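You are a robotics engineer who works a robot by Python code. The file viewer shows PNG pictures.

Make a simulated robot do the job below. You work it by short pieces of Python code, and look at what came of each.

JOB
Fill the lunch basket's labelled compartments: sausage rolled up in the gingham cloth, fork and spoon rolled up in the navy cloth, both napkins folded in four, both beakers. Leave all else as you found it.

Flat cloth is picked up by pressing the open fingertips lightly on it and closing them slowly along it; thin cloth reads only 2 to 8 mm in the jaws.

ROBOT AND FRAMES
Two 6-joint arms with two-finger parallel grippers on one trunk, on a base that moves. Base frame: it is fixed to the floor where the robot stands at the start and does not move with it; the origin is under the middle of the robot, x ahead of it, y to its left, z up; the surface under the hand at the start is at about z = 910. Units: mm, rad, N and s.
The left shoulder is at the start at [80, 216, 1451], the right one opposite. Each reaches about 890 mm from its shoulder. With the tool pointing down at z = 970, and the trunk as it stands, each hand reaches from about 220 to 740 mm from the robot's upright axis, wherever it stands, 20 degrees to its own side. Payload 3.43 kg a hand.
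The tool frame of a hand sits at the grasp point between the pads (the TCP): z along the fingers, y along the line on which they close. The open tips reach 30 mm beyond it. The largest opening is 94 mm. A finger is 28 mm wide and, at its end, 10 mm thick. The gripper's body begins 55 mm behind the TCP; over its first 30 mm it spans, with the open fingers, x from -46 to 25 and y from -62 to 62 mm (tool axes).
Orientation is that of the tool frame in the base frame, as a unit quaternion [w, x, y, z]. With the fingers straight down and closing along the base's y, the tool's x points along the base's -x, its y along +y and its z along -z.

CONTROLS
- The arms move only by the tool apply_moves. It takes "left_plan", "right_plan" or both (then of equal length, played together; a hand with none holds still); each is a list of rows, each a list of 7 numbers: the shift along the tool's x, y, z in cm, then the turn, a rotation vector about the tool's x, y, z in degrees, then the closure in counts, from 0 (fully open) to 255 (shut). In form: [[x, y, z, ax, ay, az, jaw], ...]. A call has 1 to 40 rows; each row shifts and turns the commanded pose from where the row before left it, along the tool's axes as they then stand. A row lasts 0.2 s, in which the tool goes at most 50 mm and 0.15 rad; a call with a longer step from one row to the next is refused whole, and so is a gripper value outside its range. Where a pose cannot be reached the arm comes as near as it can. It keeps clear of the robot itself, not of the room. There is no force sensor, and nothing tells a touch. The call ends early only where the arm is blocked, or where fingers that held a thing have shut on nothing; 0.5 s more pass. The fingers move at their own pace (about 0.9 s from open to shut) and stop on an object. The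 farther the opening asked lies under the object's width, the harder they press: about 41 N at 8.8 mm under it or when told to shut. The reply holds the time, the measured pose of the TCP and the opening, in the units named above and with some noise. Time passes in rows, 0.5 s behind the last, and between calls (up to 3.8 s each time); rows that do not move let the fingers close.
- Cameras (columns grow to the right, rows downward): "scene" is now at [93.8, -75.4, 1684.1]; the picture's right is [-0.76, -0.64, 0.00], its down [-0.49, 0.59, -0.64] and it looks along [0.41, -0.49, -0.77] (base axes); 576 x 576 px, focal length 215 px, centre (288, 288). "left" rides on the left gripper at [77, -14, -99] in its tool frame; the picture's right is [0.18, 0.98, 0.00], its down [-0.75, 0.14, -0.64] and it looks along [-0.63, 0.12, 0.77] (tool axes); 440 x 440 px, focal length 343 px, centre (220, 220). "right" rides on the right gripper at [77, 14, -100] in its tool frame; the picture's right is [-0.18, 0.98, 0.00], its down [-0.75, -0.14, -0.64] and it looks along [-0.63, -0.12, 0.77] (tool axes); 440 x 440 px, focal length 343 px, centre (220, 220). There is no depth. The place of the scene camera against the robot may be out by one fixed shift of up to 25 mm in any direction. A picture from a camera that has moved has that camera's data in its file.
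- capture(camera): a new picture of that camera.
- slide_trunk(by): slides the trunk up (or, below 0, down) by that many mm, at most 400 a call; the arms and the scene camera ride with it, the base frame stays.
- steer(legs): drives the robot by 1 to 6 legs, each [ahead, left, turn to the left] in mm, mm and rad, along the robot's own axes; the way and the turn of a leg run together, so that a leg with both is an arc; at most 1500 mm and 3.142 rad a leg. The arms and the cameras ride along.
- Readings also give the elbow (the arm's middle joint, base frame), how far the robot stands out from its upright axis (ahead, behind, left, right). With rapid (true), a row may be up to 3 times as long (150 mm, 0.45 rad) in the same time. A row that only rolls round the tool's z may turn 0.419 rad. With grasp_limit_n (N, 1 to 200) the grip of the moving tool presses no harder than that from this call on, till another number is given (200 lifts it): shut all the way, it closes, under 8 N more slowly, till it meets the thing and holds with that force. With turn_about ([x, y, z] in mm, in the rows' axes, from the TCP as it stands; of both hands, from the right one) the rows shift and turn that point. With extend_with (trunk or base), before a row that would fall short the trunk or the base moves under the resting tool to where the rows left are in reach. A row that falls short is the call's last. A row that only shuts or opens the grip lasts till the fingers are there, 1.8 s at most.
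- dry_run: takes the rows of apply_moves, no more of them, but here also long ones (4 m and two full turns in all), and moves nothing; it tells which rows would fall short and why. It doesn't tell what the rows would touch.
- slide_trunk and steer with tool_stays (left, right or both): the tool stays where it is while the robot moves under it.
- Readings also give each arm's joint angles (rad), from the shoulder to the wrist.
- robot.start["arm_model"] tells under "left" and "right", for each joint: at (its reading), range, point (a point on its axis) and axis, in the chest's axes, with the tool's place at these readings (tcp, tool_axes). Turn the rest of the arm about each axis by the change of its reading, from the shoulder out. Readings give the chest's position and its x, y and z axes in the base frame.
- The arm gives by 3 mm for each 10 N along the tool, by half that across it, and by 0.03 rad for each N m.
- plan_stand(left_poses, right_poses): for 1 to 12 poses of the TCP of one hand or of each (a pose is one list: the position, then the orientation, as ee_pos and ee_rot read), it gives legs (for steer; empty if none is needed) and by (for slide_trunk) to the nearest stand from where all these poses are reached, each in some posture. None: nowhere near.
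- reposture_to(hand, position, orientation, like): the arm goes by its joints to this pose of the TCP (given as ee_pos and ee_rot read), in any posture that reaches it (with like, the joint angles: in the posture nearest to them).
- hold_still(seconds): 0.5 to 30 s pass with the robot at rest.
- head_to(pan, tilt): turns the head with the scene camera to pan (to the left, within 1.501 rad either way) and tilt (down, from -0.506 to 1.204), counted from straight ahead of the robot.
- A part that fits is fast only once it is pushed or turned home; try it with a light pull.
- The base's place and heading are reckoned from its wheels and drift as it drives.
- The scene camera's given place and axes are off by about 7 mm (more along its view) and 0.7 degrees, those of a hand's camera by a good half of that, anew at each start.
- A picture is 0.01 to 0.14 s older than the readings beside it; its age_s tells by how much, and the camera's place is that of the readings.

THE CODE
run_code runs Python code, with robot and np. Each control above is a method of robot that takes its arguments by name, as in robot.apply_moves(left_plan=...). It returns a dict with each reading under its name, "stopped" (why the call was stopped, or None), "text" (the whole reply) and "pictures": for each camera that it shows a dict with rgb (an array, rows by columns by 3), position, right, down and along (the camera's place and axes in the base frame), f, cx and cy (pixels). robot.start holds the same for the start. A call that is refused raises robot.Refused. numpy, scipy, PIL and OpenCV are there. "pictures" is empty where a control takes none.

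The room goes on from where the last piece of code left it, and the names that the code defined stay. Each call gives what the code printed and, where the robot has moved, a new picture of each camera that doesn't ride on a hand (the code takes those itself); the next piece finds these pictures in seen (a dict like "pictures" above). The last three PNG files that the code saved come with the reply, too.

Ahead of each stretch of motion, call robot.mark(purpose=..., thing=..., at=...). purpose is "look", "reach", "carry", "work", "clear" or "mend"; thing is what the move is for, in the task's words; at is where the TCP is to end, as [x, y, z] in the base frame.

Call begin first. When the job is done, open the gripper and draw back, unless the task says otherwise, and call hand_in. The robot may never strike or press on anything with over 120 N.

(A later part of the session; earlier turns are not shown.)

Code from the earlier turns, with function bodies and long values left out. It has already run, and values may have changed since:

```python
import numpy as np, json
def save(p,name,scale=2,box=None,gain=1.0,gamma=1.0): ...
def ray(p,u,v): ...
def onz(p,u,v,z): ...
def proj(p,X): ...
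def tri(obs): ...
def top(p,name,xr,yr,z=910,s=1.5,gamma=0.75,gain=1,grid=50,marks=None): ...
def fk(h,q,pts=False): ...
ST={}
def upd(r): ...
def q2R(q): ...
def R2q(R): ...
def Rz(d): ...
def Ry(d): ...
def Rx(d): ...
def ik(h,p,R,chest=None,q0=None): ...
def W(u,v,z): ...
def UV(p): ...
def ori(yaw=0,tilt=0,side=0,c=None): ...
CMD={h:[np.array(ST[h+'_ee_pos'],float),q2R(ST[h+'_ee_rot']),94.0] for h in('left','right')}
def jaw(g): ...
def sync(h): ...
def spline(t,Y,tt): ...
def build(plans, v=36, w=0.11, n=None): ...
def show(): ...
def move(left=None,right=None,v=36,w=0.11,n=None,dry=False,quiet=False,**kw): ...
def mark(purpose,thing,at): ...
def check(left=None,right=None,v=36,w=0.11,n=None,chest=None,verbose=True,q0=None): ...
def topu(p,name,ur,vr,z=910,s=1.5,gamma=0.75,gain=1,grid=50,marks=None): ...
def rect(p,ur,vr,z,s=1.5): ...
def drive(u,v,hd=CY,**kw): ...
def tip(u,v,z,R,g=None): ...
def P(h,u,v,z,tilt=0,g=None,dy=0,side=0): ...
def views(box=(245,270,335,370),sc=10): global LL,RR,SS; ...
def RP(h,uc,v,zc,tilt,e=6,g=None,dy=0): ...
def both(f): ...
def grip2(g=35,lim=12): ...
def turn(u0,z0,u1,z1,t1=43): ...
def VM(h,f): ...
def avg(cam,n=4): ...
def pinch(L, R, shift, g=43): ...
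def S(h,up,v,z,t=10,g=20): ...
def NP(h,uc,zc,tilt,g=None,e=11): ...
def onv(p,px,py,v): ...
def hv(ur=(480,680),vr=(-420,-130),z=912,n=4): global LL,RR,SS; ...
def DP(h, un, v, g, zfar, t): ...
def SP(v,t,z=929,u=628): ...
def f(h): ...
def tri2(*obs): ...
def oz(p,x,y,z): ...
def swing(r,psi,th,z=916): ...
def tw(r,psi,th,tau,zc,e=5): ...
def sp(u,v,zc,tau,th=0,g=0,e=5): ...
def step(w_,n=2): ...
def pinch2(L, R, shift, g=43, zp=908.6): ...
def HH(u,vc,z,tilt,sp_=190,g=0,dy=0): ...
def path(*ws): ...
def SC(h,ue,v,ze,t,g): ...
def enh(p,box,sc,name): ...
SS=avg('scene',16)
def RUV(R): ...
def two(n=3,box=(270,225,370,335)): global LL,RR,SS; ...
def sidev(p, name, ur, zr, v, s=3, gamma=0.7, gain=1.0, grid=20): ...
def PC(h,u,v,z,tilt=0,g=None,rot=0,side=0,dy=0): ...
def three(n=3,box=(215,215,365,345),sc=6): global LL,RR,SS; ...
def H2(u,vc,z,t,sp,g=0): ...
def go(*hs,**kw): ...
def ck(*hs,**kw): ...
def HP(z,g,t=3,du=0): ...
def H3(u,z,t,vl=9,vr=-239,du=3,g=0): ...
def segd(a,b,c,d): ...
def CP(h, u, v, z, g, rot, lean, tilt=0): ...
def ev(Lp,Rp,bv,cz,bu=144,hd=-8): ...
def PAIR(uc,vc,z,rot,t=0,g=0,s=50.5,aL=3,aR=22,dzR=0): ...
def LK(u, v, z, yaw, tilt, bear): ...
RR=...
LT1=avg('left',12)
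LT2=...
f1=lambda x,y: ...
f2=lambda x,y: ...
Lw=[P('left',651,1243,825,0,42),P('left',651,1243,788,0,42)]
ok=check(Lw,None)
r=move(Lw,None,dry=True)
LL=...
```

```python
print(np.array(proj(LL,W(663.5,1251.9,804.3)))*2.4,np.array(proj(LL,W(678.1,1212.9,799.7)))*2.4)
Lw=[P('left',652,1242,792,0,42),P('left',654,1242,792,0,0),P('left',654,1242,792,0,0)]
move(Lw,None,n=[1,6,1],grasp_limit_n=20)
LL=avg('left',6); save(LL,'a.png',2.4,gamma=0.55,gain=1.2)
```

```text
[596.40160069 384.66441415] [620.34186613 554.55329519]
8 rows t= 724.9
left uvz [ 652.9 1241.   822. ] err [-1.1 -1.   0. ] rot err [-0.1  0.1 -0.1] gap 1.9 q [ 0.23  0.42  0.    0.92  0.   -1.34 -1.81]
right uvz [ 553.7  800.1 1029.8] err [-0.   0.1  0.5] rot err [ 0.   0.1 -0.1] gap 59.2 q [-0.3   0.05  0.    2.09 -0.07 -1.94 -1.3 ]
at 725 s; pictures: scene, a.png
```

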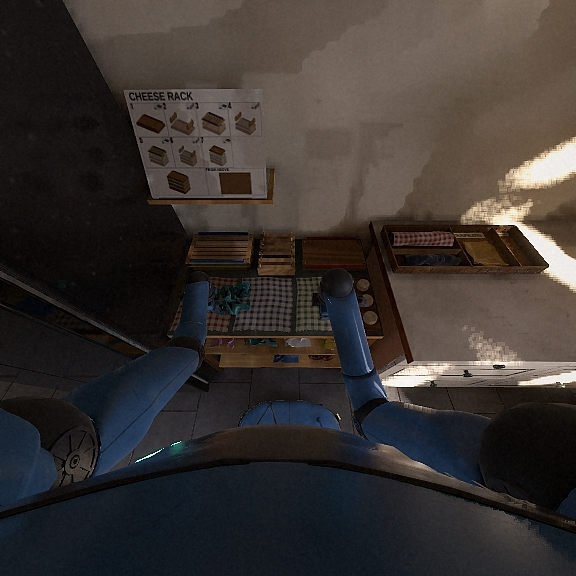

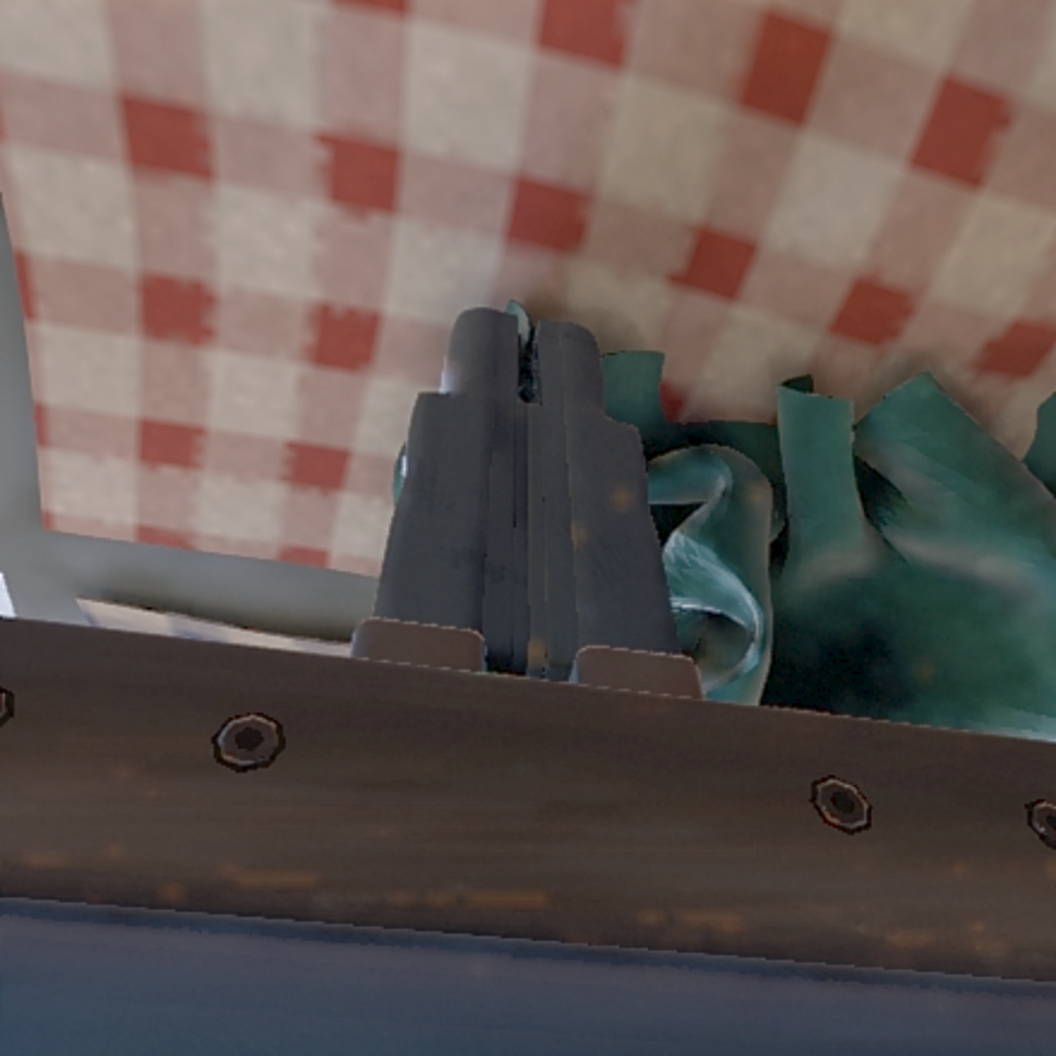

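```python
Lw=[P('left',654,1242,793,0,0),P('left',660,1232,860,2,0),P('left',675,1205,960,10,0)]
ok=check(Lw,None)
mark('carry','second napkin',Lw[-1][0])
move(Lw,None,v=24,n=[2,1,1],grasp_limit_n=200)
three(3,box=(170,240,320,370))
```

```text
left 6 rows; bad [] [] qmin [ 0.16  0.31  0.    0.91 -0.   -1.75 -1.81] qmax [ 0.23  0.43  0.    1.61  0.03 -1.34 -1.73] maxstep 0.18 elbow zmin 1117
10 rows t= 727.6
left uvz [ 668.9 1204.1  989. ] err [-0.9 -0.9 -0.5] rot err [-0.2  0.  -0.1] gap 1.9 q [ 0.16  0.31  0.    1.61  0.03 -1.75 -1.73]
right uvz [ 554.   800.  1029.7] err [ 0.2 -0.   0.4] rot err [ 0.   0.1 -0.1] gap 59.2 q [-0.3   0.05  0.    2.09 -0.07 -1.94 -1.3 ]
at 728 s; pictures: scene, a.png, b.png
```

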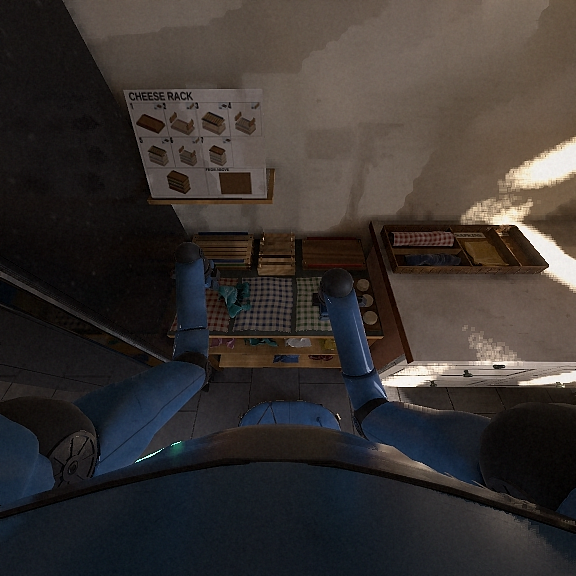

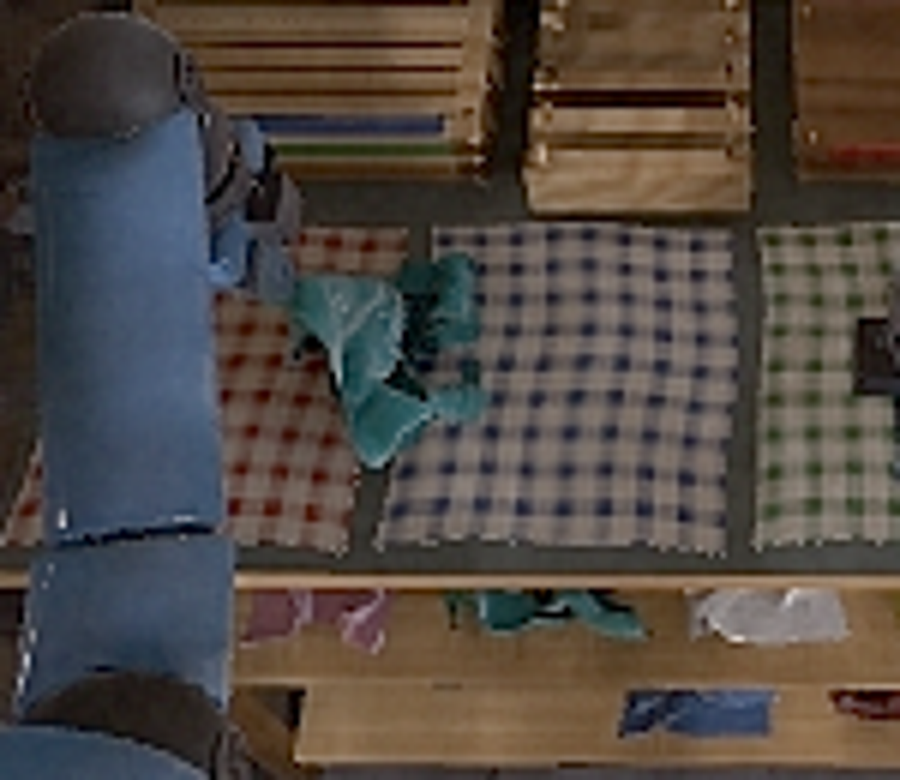

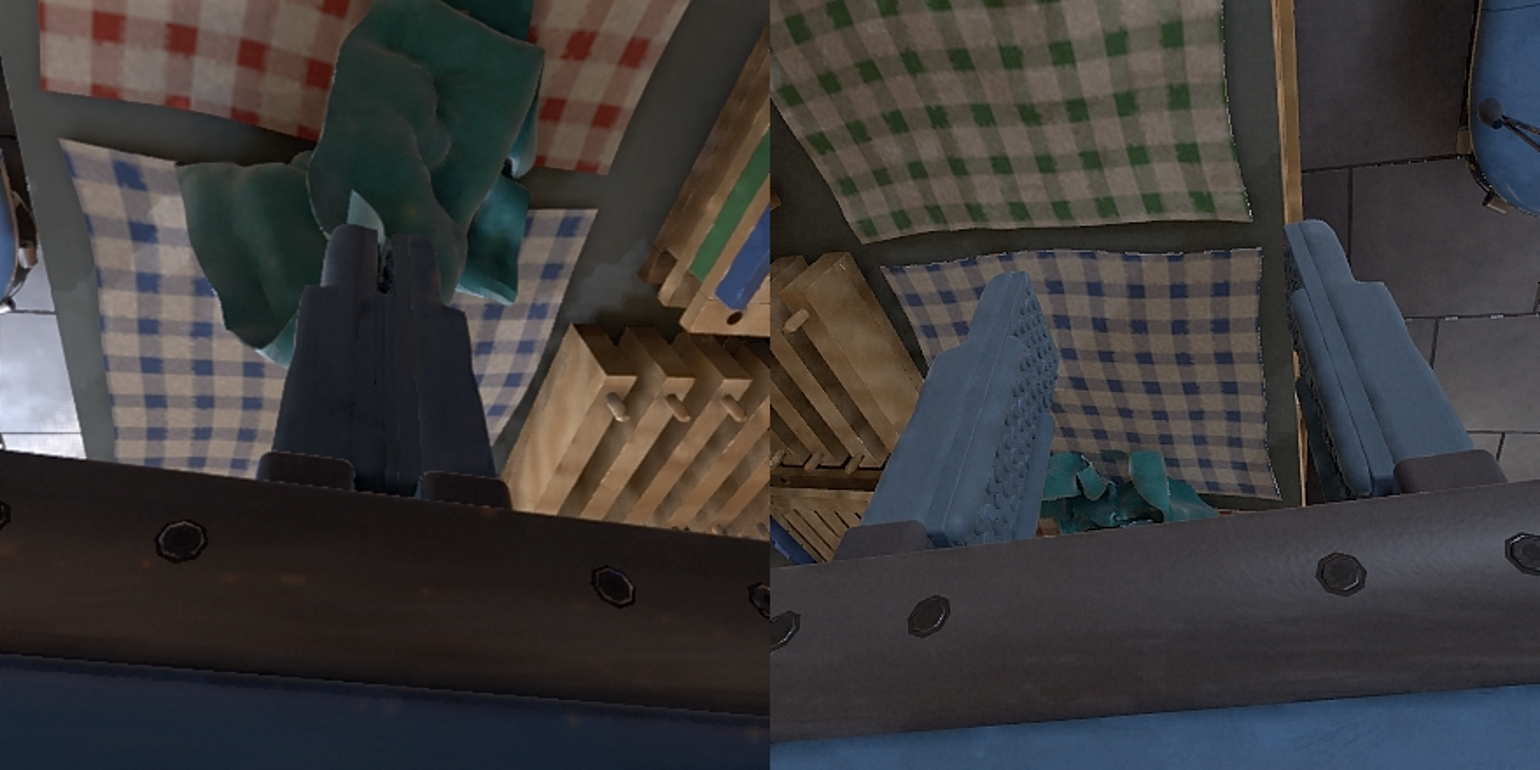

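```python
Lw=[P('left',690,1165,1100,32,0),P('left',670,1090,1262,57,0)]
ok=check(Lw,None)
if ok:
    mark('carry','second napkin',W(640,30,1280))
    move(Lw,None,v=30)
    r=robot.slide_trunk(by=53); upd(r); sync('left'); sync('right'); CMD['left'][2]=0; show()
    three(3,box=(170,200,320,370))
```

```text
left 9 rows; bad [] [] qmin [-0.14  0.25  0.    1.61 -0.12 -1.77 -1.73] qmax [ 0.16  0.31  0.    2.46  0.05 -1.75 -1.52] maxstep 0.13 elbow zmin 1109
11 rows t= 730.4
left uvz [ 644.9 1088.5 1278.4] err [ 0.  -1.5  0.1] rot err [ 0.2  0.1 -0. ] gap 1.9 q [-0.14  0.28  0.    2.46 -0.12 -1.76 -1.52]
right uvz [ 553.8  799.9 1029.8] err [ 0.  -0.1  0.5] rot err [ 0.   0.1 -0.1] gap 59.2 q [-0.3   0.05  0.    2.09 -0.07 -1.94 -1.3 ]
left uvz [ 645.3 1089.  1330.8] err [0. 0. 0.] rot err [0. 0. 0.] gap 1.9 q [-0.14  0.28  0.    2.46 -0.12 -1.75 -1.52]
right uvz [ 554.   800.  1082.5] err [0. 0. 0.] rot err [0. 0. 0.] gap 59.2 q [-0.3   0.05  0.    2.09 -0.07 -1.94 -1.3 ]
at 732 s; pictures: scene, a.png, b.png
```

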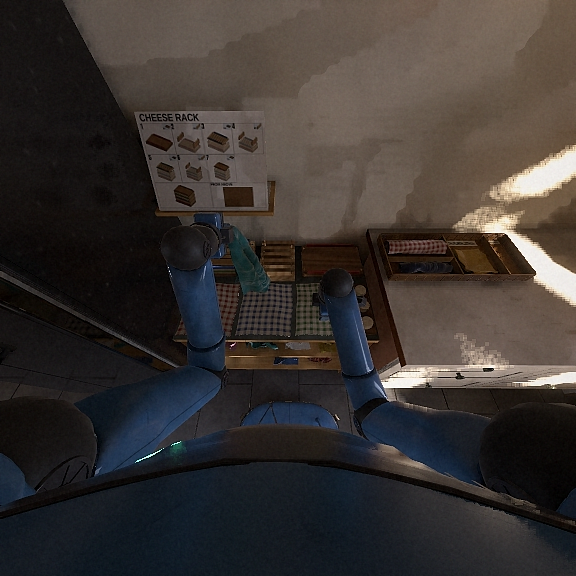

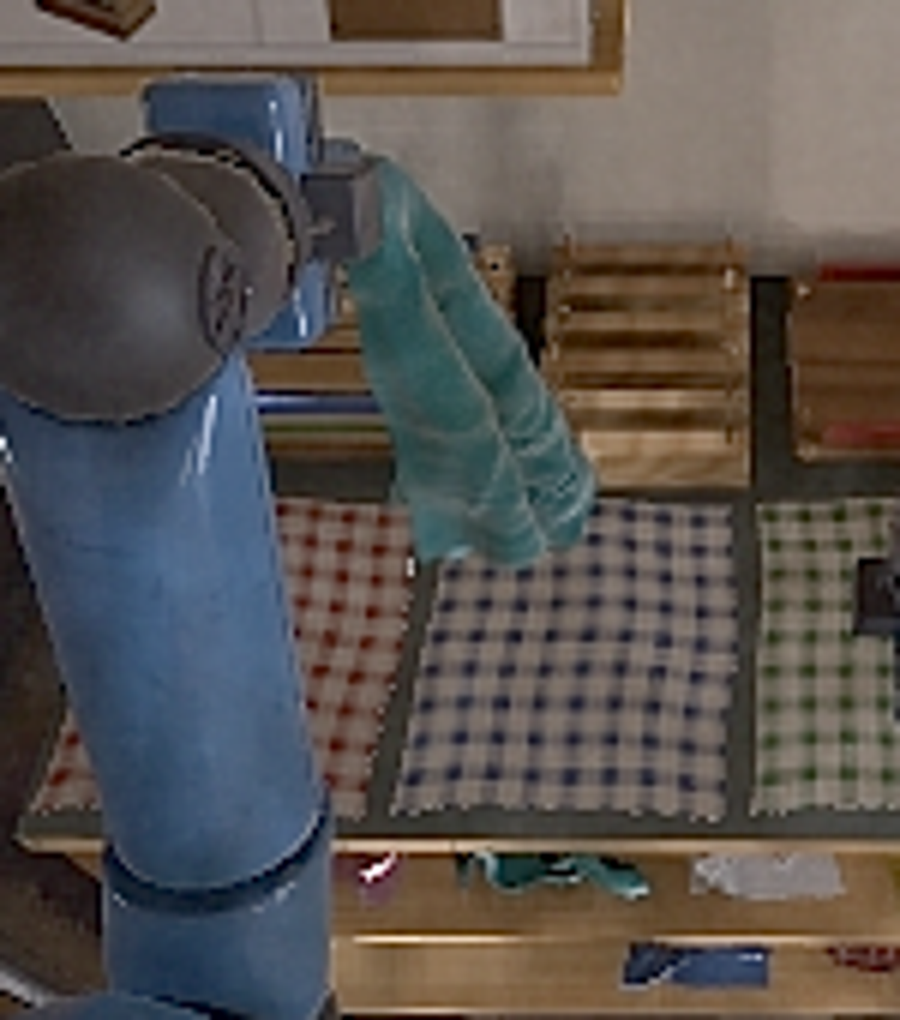

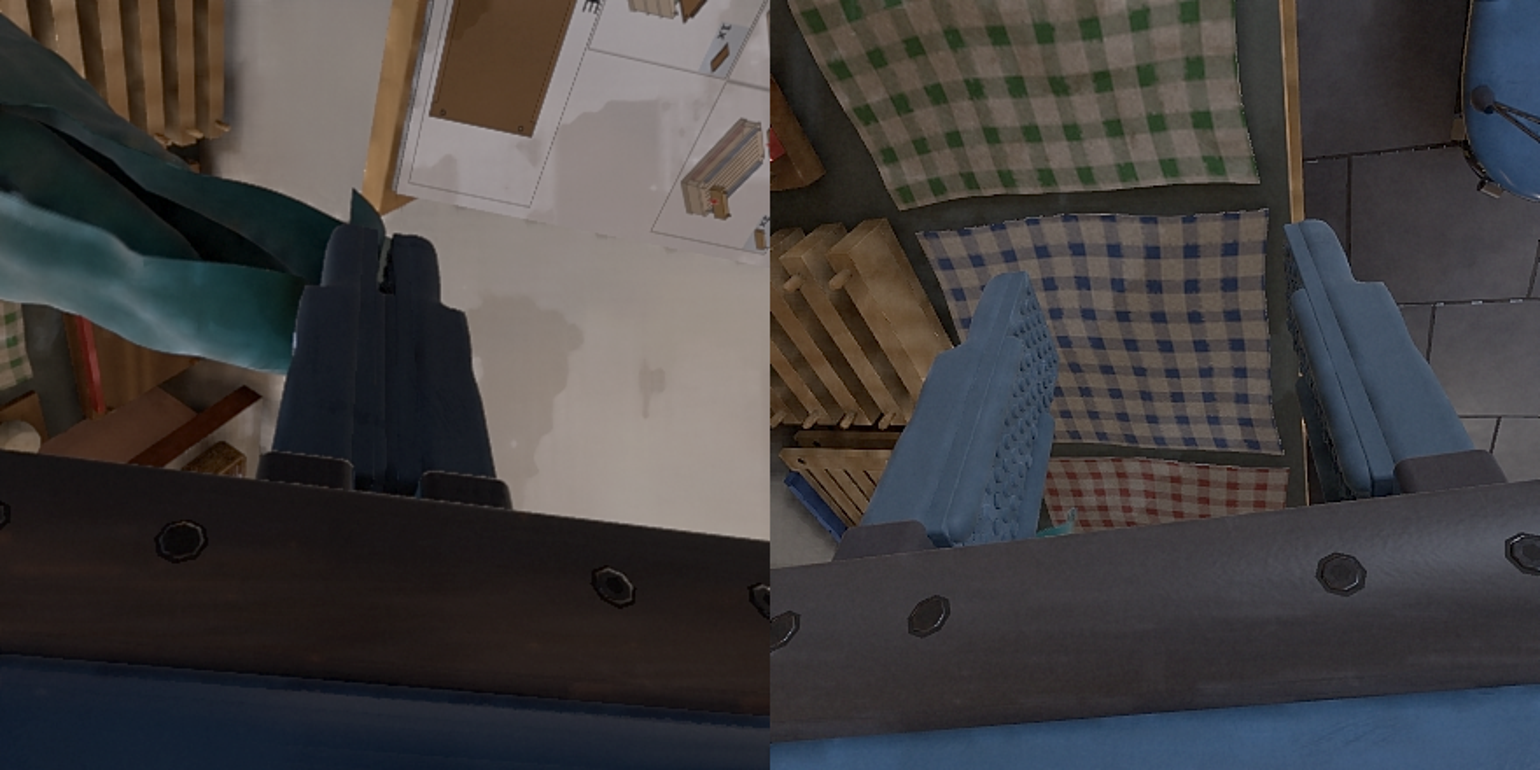

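```python
mark('carry','second napkin',W(645,177,1330))
drive(102,0)
r=robot.hold_still(seconds=1.0); upd(r); sync('left'); sync('right'); CMD['left'][2]=0; show()
print(UV([*ST['robot x, y, heading'][:2],0]),np.degrees(ST['robot x, y, heading'][2]))
three(4,box=(170,200,320,370))
topu(SS,'c.png',(380,1100),(-600,550),916,1.2)
```

```text
stopped None base uv [102.8 -12.2   0. ] -7.91 chest [98.6, -22.1, 1503.6]
left uvz [ 642.4  166.1 1331. ] err [0. 0. 0.] rot err [0. 0. 0.] gap 1.9 q [-0.14  0.28  0.    2.46 -0.12 -1.75 -1.52]
right uvz [ 552.  -122.9 1082.9] err [0. 0. 0.] rot err [0. 0. 0.] gap 59.2 q [-0.3   0.05  0.    2.09 -0.07 -1.94 -1.3 ]
[102.75664598 -12.62187415   0.        ] -8.021409131831525
at 739 s; pictures: scene, a.png, b.png, c.png
```

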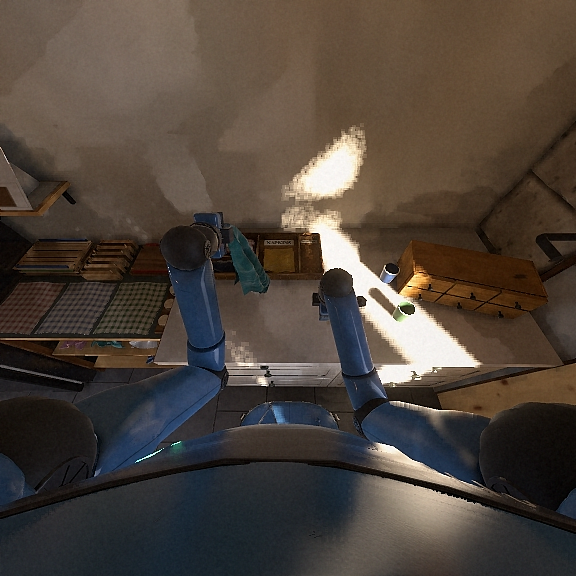

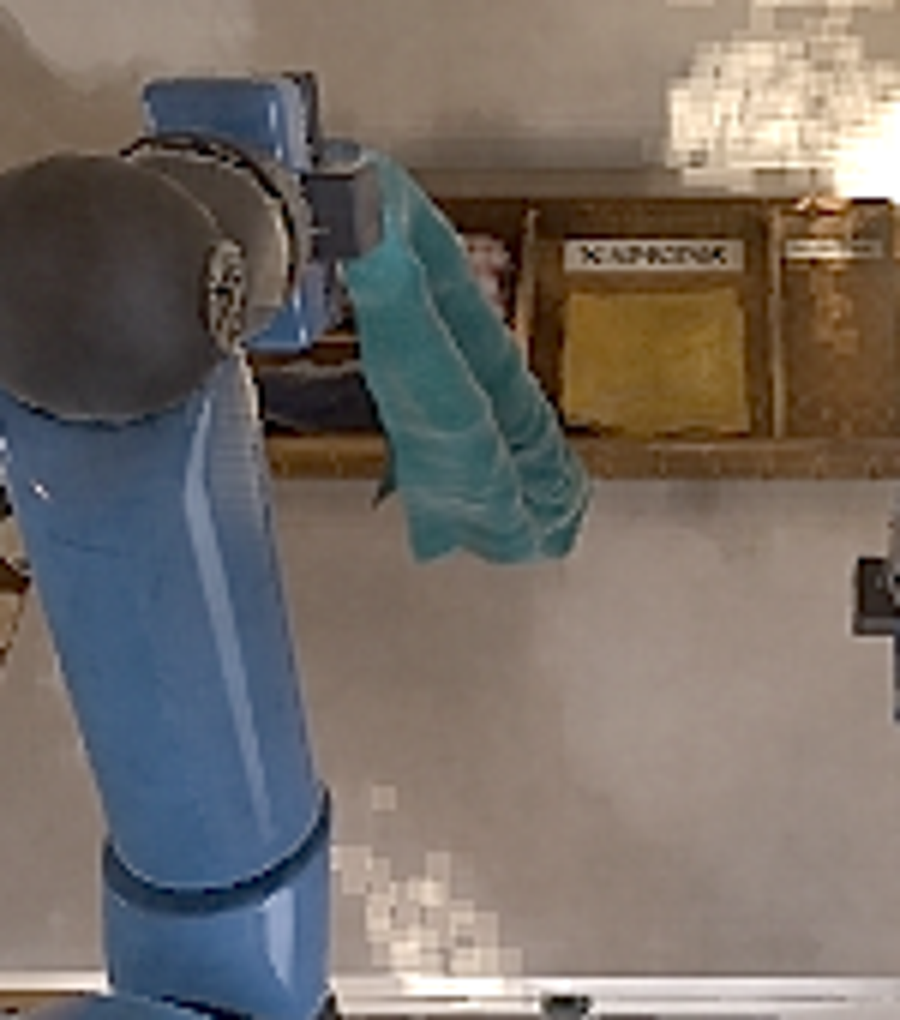

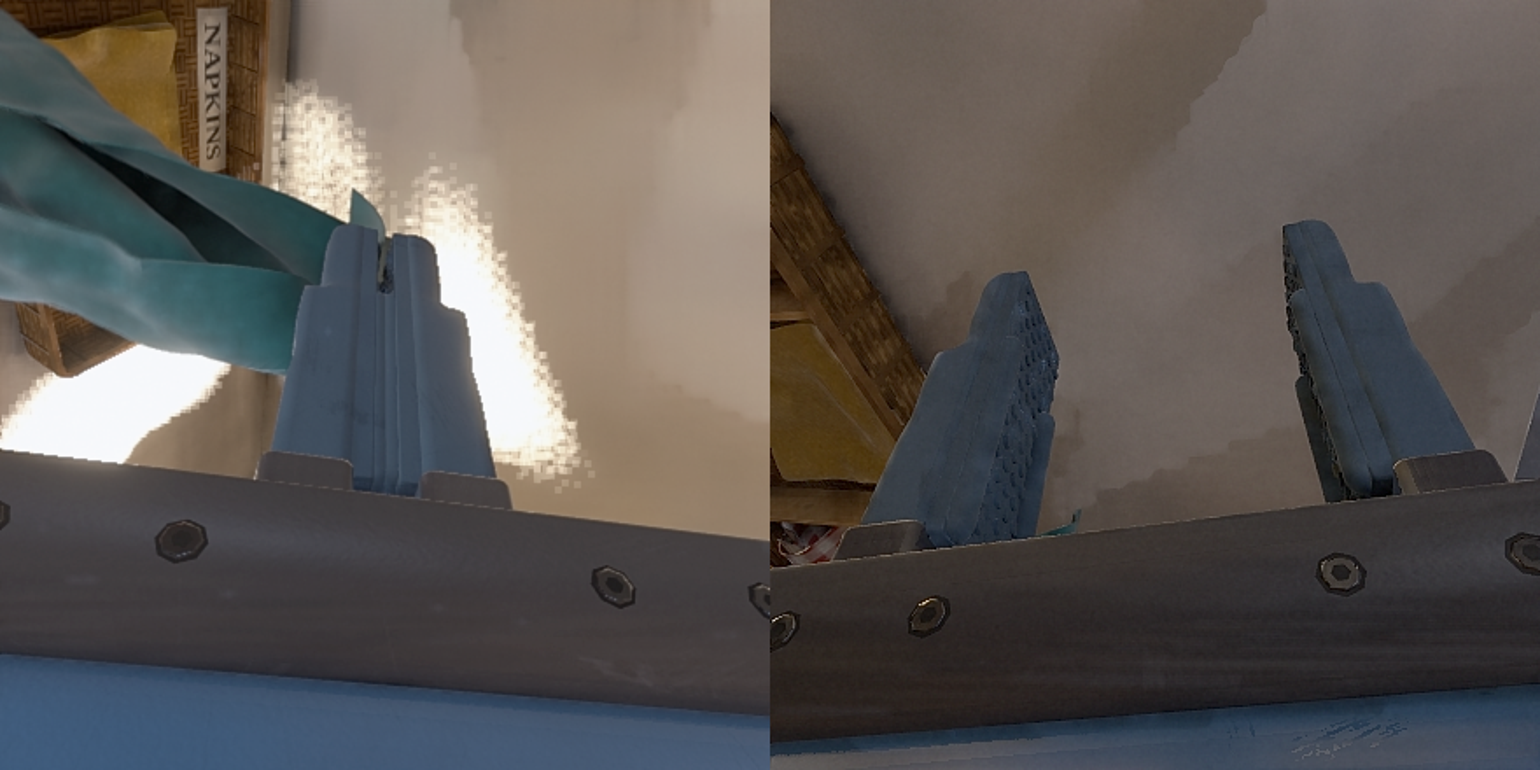

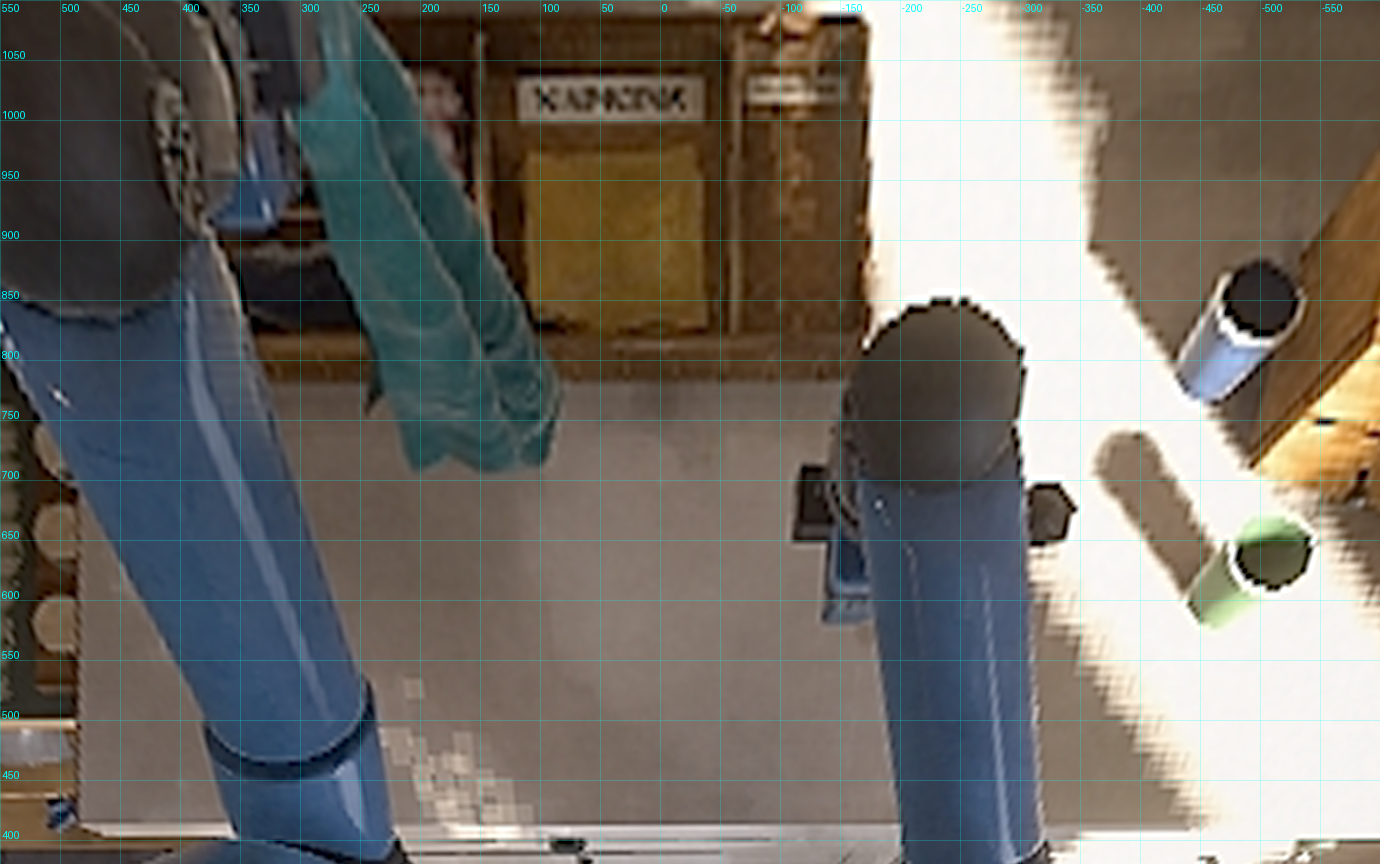

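```python
Rw=[PC('right',650,-20,1030,3,70,0,52)]
Lw=[P('left',645,150,1290,57,0)]
ok=check(Lw,Rw)
if ok:
    mark('reach','second napkin (second corner)',Rw[0][0])
    move(Lw,Rw,v=25)
    robot.hold_still(seconds=1.0)
    def twoR(n=4,box=(205,215,305,325),vv=130,ur=(520,780),zr=(890,1150),s=3.5):
        global SS,RR
        SS=avg('scene',n); RR=avg('right',n)
        save(SS,'a.png',8,box=box,gamma=0.6,gain=1.2); save(RR,'b.png',2,gamma=0.65,gain=1.1)
        sidev(RR,'c.png',ur,zr,vv,s=s,gamma=0.6,gain=1.2)
    twoR()
```

```text
left 9 rows; bad [] [] qmin [-0.21  0.16  0.    2.46 -0.17 -1.75 -1.52] qmax [-0.14  0.28  0.    2.5  -0.12 -1.68 -1.48] maxstep 0.02 elbow zmin 1152
right 9 rows; bad [] [] qmin [-0.3   0.05  0.    1.41 -0.07 -1.94 -1.48] qmax [-0.04  0.3   0.    2.09  0.9  -1.59 -1.29] maxstep 0.14 elbow zmin 1144
9 rows t= 742.4
left uvz [ 619.9  151.3 1306.6] err [0.  1.3 0.3] rot err [ 0.1 -0.2  0.1] gap 1.9 q [-0.21  0.16  0.    2.5  -0.17 -1.68 -1.48]
right uvz [ 648.5  -43.2 1048.6] err [-0.5  0.5  0.2] rot err [-0.1  0.1 -0.2] gap 71.0 q [-0.04  0.3   0.    1.42  0.9  -1.59 -1.47]
at 743 s; pictures: scene, a.png, b.png, c.png
```

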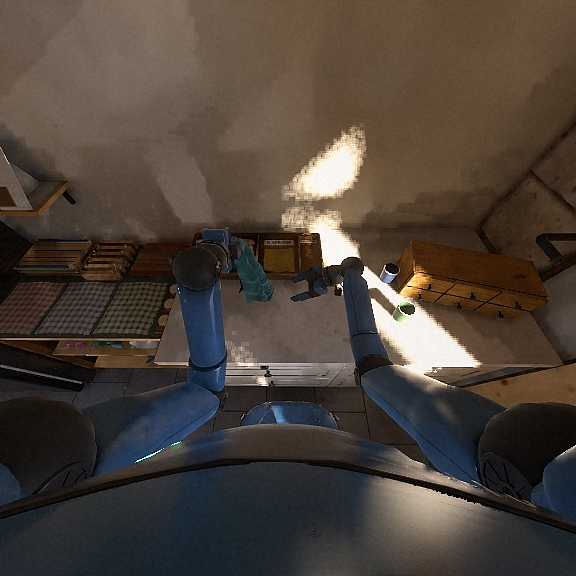

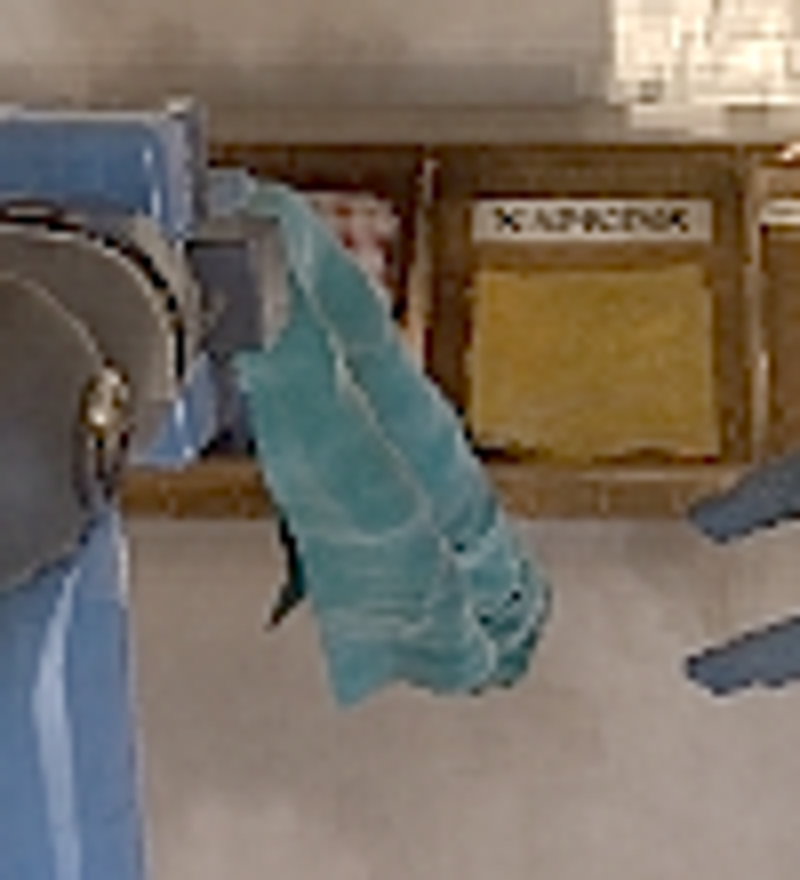

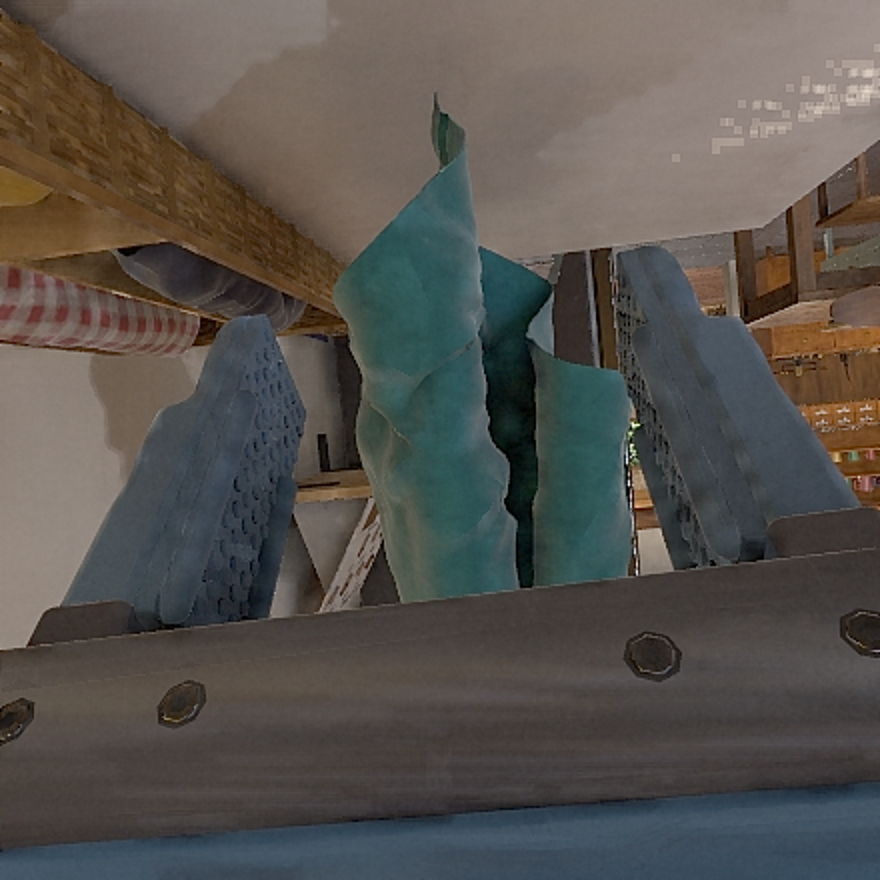

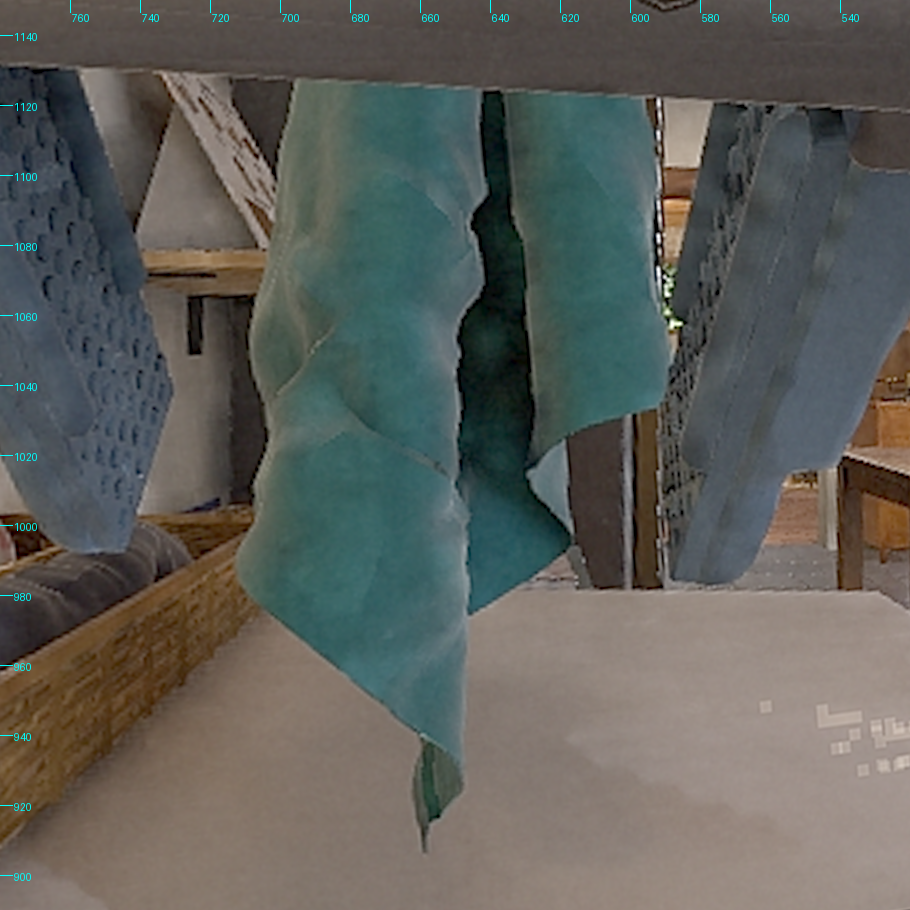

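```python
twoR()
print('near corner',tri2((SS,205+340/8,215+705/8),(RR,627/2,375/2)))
print('bottom',oz(RR,436/2,93/2,915),onv(RR,436/2,93/2,100))
for lu,lv,lr,rr,sd in [(690,60,40,-85,58),(690,110,45,-80,58),(700,120,50,-75,60),(700,150,55,-70,60),(700,60,35,-90,62)]:
    a=np.radians(lr); ax=np.array([lu,lv])+np.array([np.cos(a)*10+np.sin(a)*10,np.sin(a)*10-np.cos(a)*10])
    c=ax+np.array([-60*np.cos(a)-40*np.sin(a),-60*np.sin(a)+40*np.cos(a)])
    print((lu,lv,lr,rr,sd),c.round(),*ev(PC('left',lu,lv,1275,58,0,lr),PC('right',c[0]+20,c[1],1025,0,50,rr,sd),-12,1503,bu=102))
```

```text
near corner (array([ 590.3,  138.7, 1037.3]), array([3.2, 3.2]))
bottom [657.2 112.3 915. ] [656.20623938 100.         920.75186842]
(690, 60, 40, -85, 58) [632.  51.] [0. 0.] [111. 118. 249. 243.] [-0.65  0.48  0.    1.89 -1.02 -1.82 -0.79] [-0.76  0.06  0.    1.65 -0.71 -0.95  0.87]
(690, 110, 45, -80, 58) [633.  96.] [0. 0.] [105. 113. 249. 242.] [-0.57  0.45  0.    1.94 -1.03 -1.84 -0.81] [-0.81  0.12  0.    1.57 -0.69 -0.91  0.84]
(700, 120, 50, -75, 60) [645. 101.] [0. 0.] [117. 123. 257. 248.] [-0.54  0.5   0.    1.86 -1.06 -1.86 -0.75] [-0.77  0.11  0.    1.56 -0.63 -0.79  0.74]
(700, 150, 55, -70, 60) [647. 126.] [0. 0.] [118. 123. 257. 248.] [-0.49  0.5   0.    1.85 -1.08 -1.88 -0.74] [-0.77  0.15  0.    1.52 -0.55 -0.74  0.65]
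(700, 60, 35, -90, 62) [642.  56.] [0. 0.] [113. 125. 265. 255.] [-0.63  0.46  0.    1.92 -0.96 -1.77 -0.85] [-0.8   0.1   0.    1.55 -0.89 -0.96  1.07]
at 743 s; pictures: a.png, b.png, c.png
```

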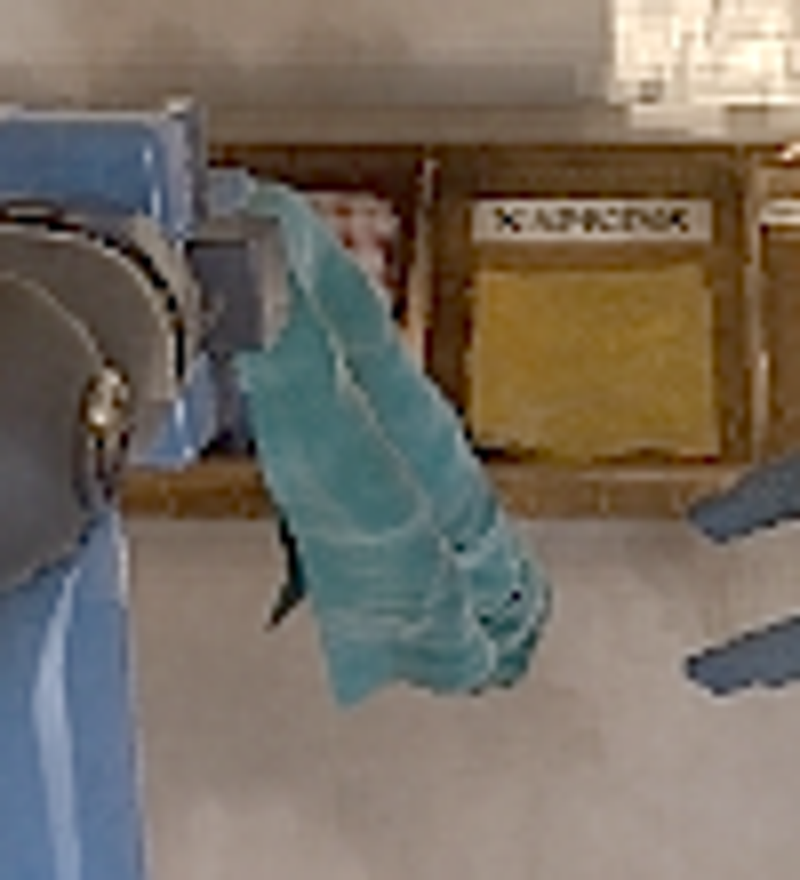

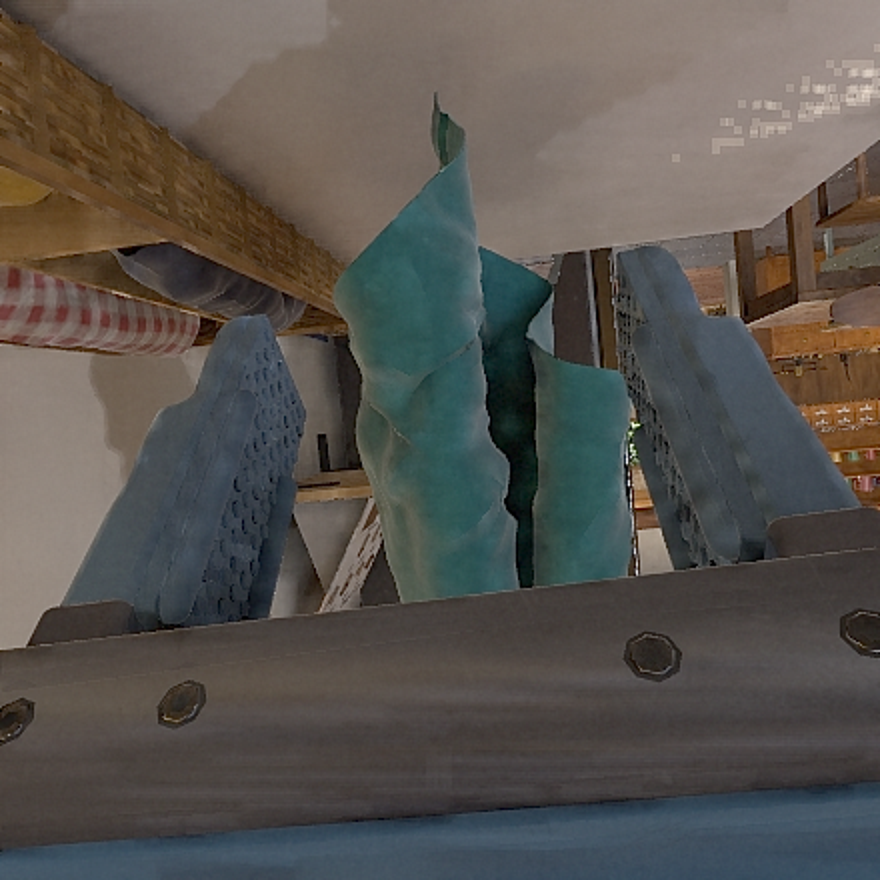

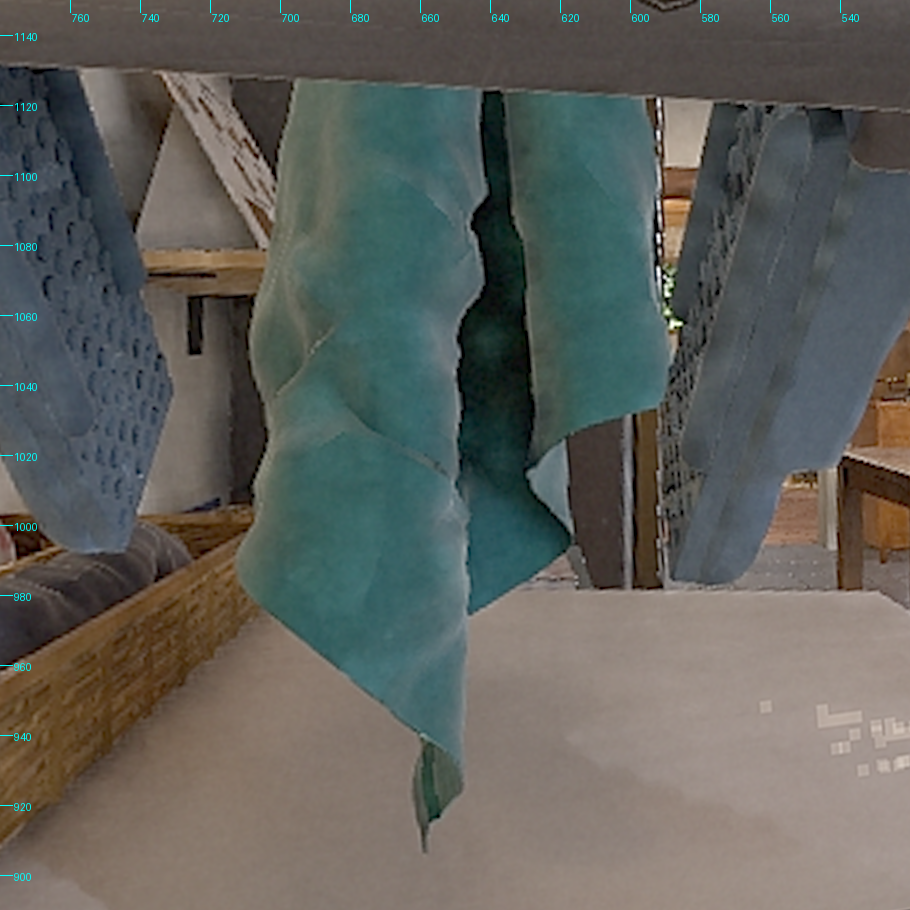

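```python
Lw=[PC('left',668,150,1292,58,0,29),PC('left',692,150,1285,59,0,58)]
Rw=[PC('right',605,5,1040,0,62,-28,55),PC('right',570,45,1045,0,54,-55,58)]
ok=check(Lw,Rw); print(ev(Lw[-1],Rw[-1],-12,1503,bu=102)[:2])
r=move(Lw,Rw,dry=True,w=0.09)
if ok and 'every row' in r['text']:
    mark('reach','second napkin (second corner)',W(630,110,1040))
    move(Lw,Rw,v=25,w=0.09)
    robot.hold_still(seconds=1.5)
    twoR(box=(215,215,315,325))
```

```text
left 10 rows; bad [] [] qmin [-0.51  0.17  0.    1.83 -1.14 -1.91 -1.48] qmax [-0.21  0.52  0.    2.5  -0.17 -1.68 -0.72] maxstep 0.14 elbow zmin 1152
right 10 rows; bad [] [] qmin [-0.6  -0.22  0.    1.41  0.01 -1.59 -1.48] qmax [-0.04  0.3   0.    2.    0.9  -0.76 -0.01] maxstep 0.24 elbow zmin 1139
(array([0., 0.]), array([165., 162., 300., 291.]))
12 rows; every row is in reach
12 rows t= 746.3
left uvz [ 678.   130.  1300.8] err [-0.4  1.8  0.3] rot err [ 0.1  0.2 -0.1] gap 1.9 q [-0.51  0.52  0.    1.83 -1.14 -1.91 -0.73]
right uvz [ 549.    30.9 1061. ] err [-0.1  0.5  0.1] rot err [0.  0.  0.1] gap 55.1 q [-0.6  -0.22  0.    2.    0.01 -0.76 -0.01]
at 748 s; pictures: scene, a.png, b.png, c.png
```

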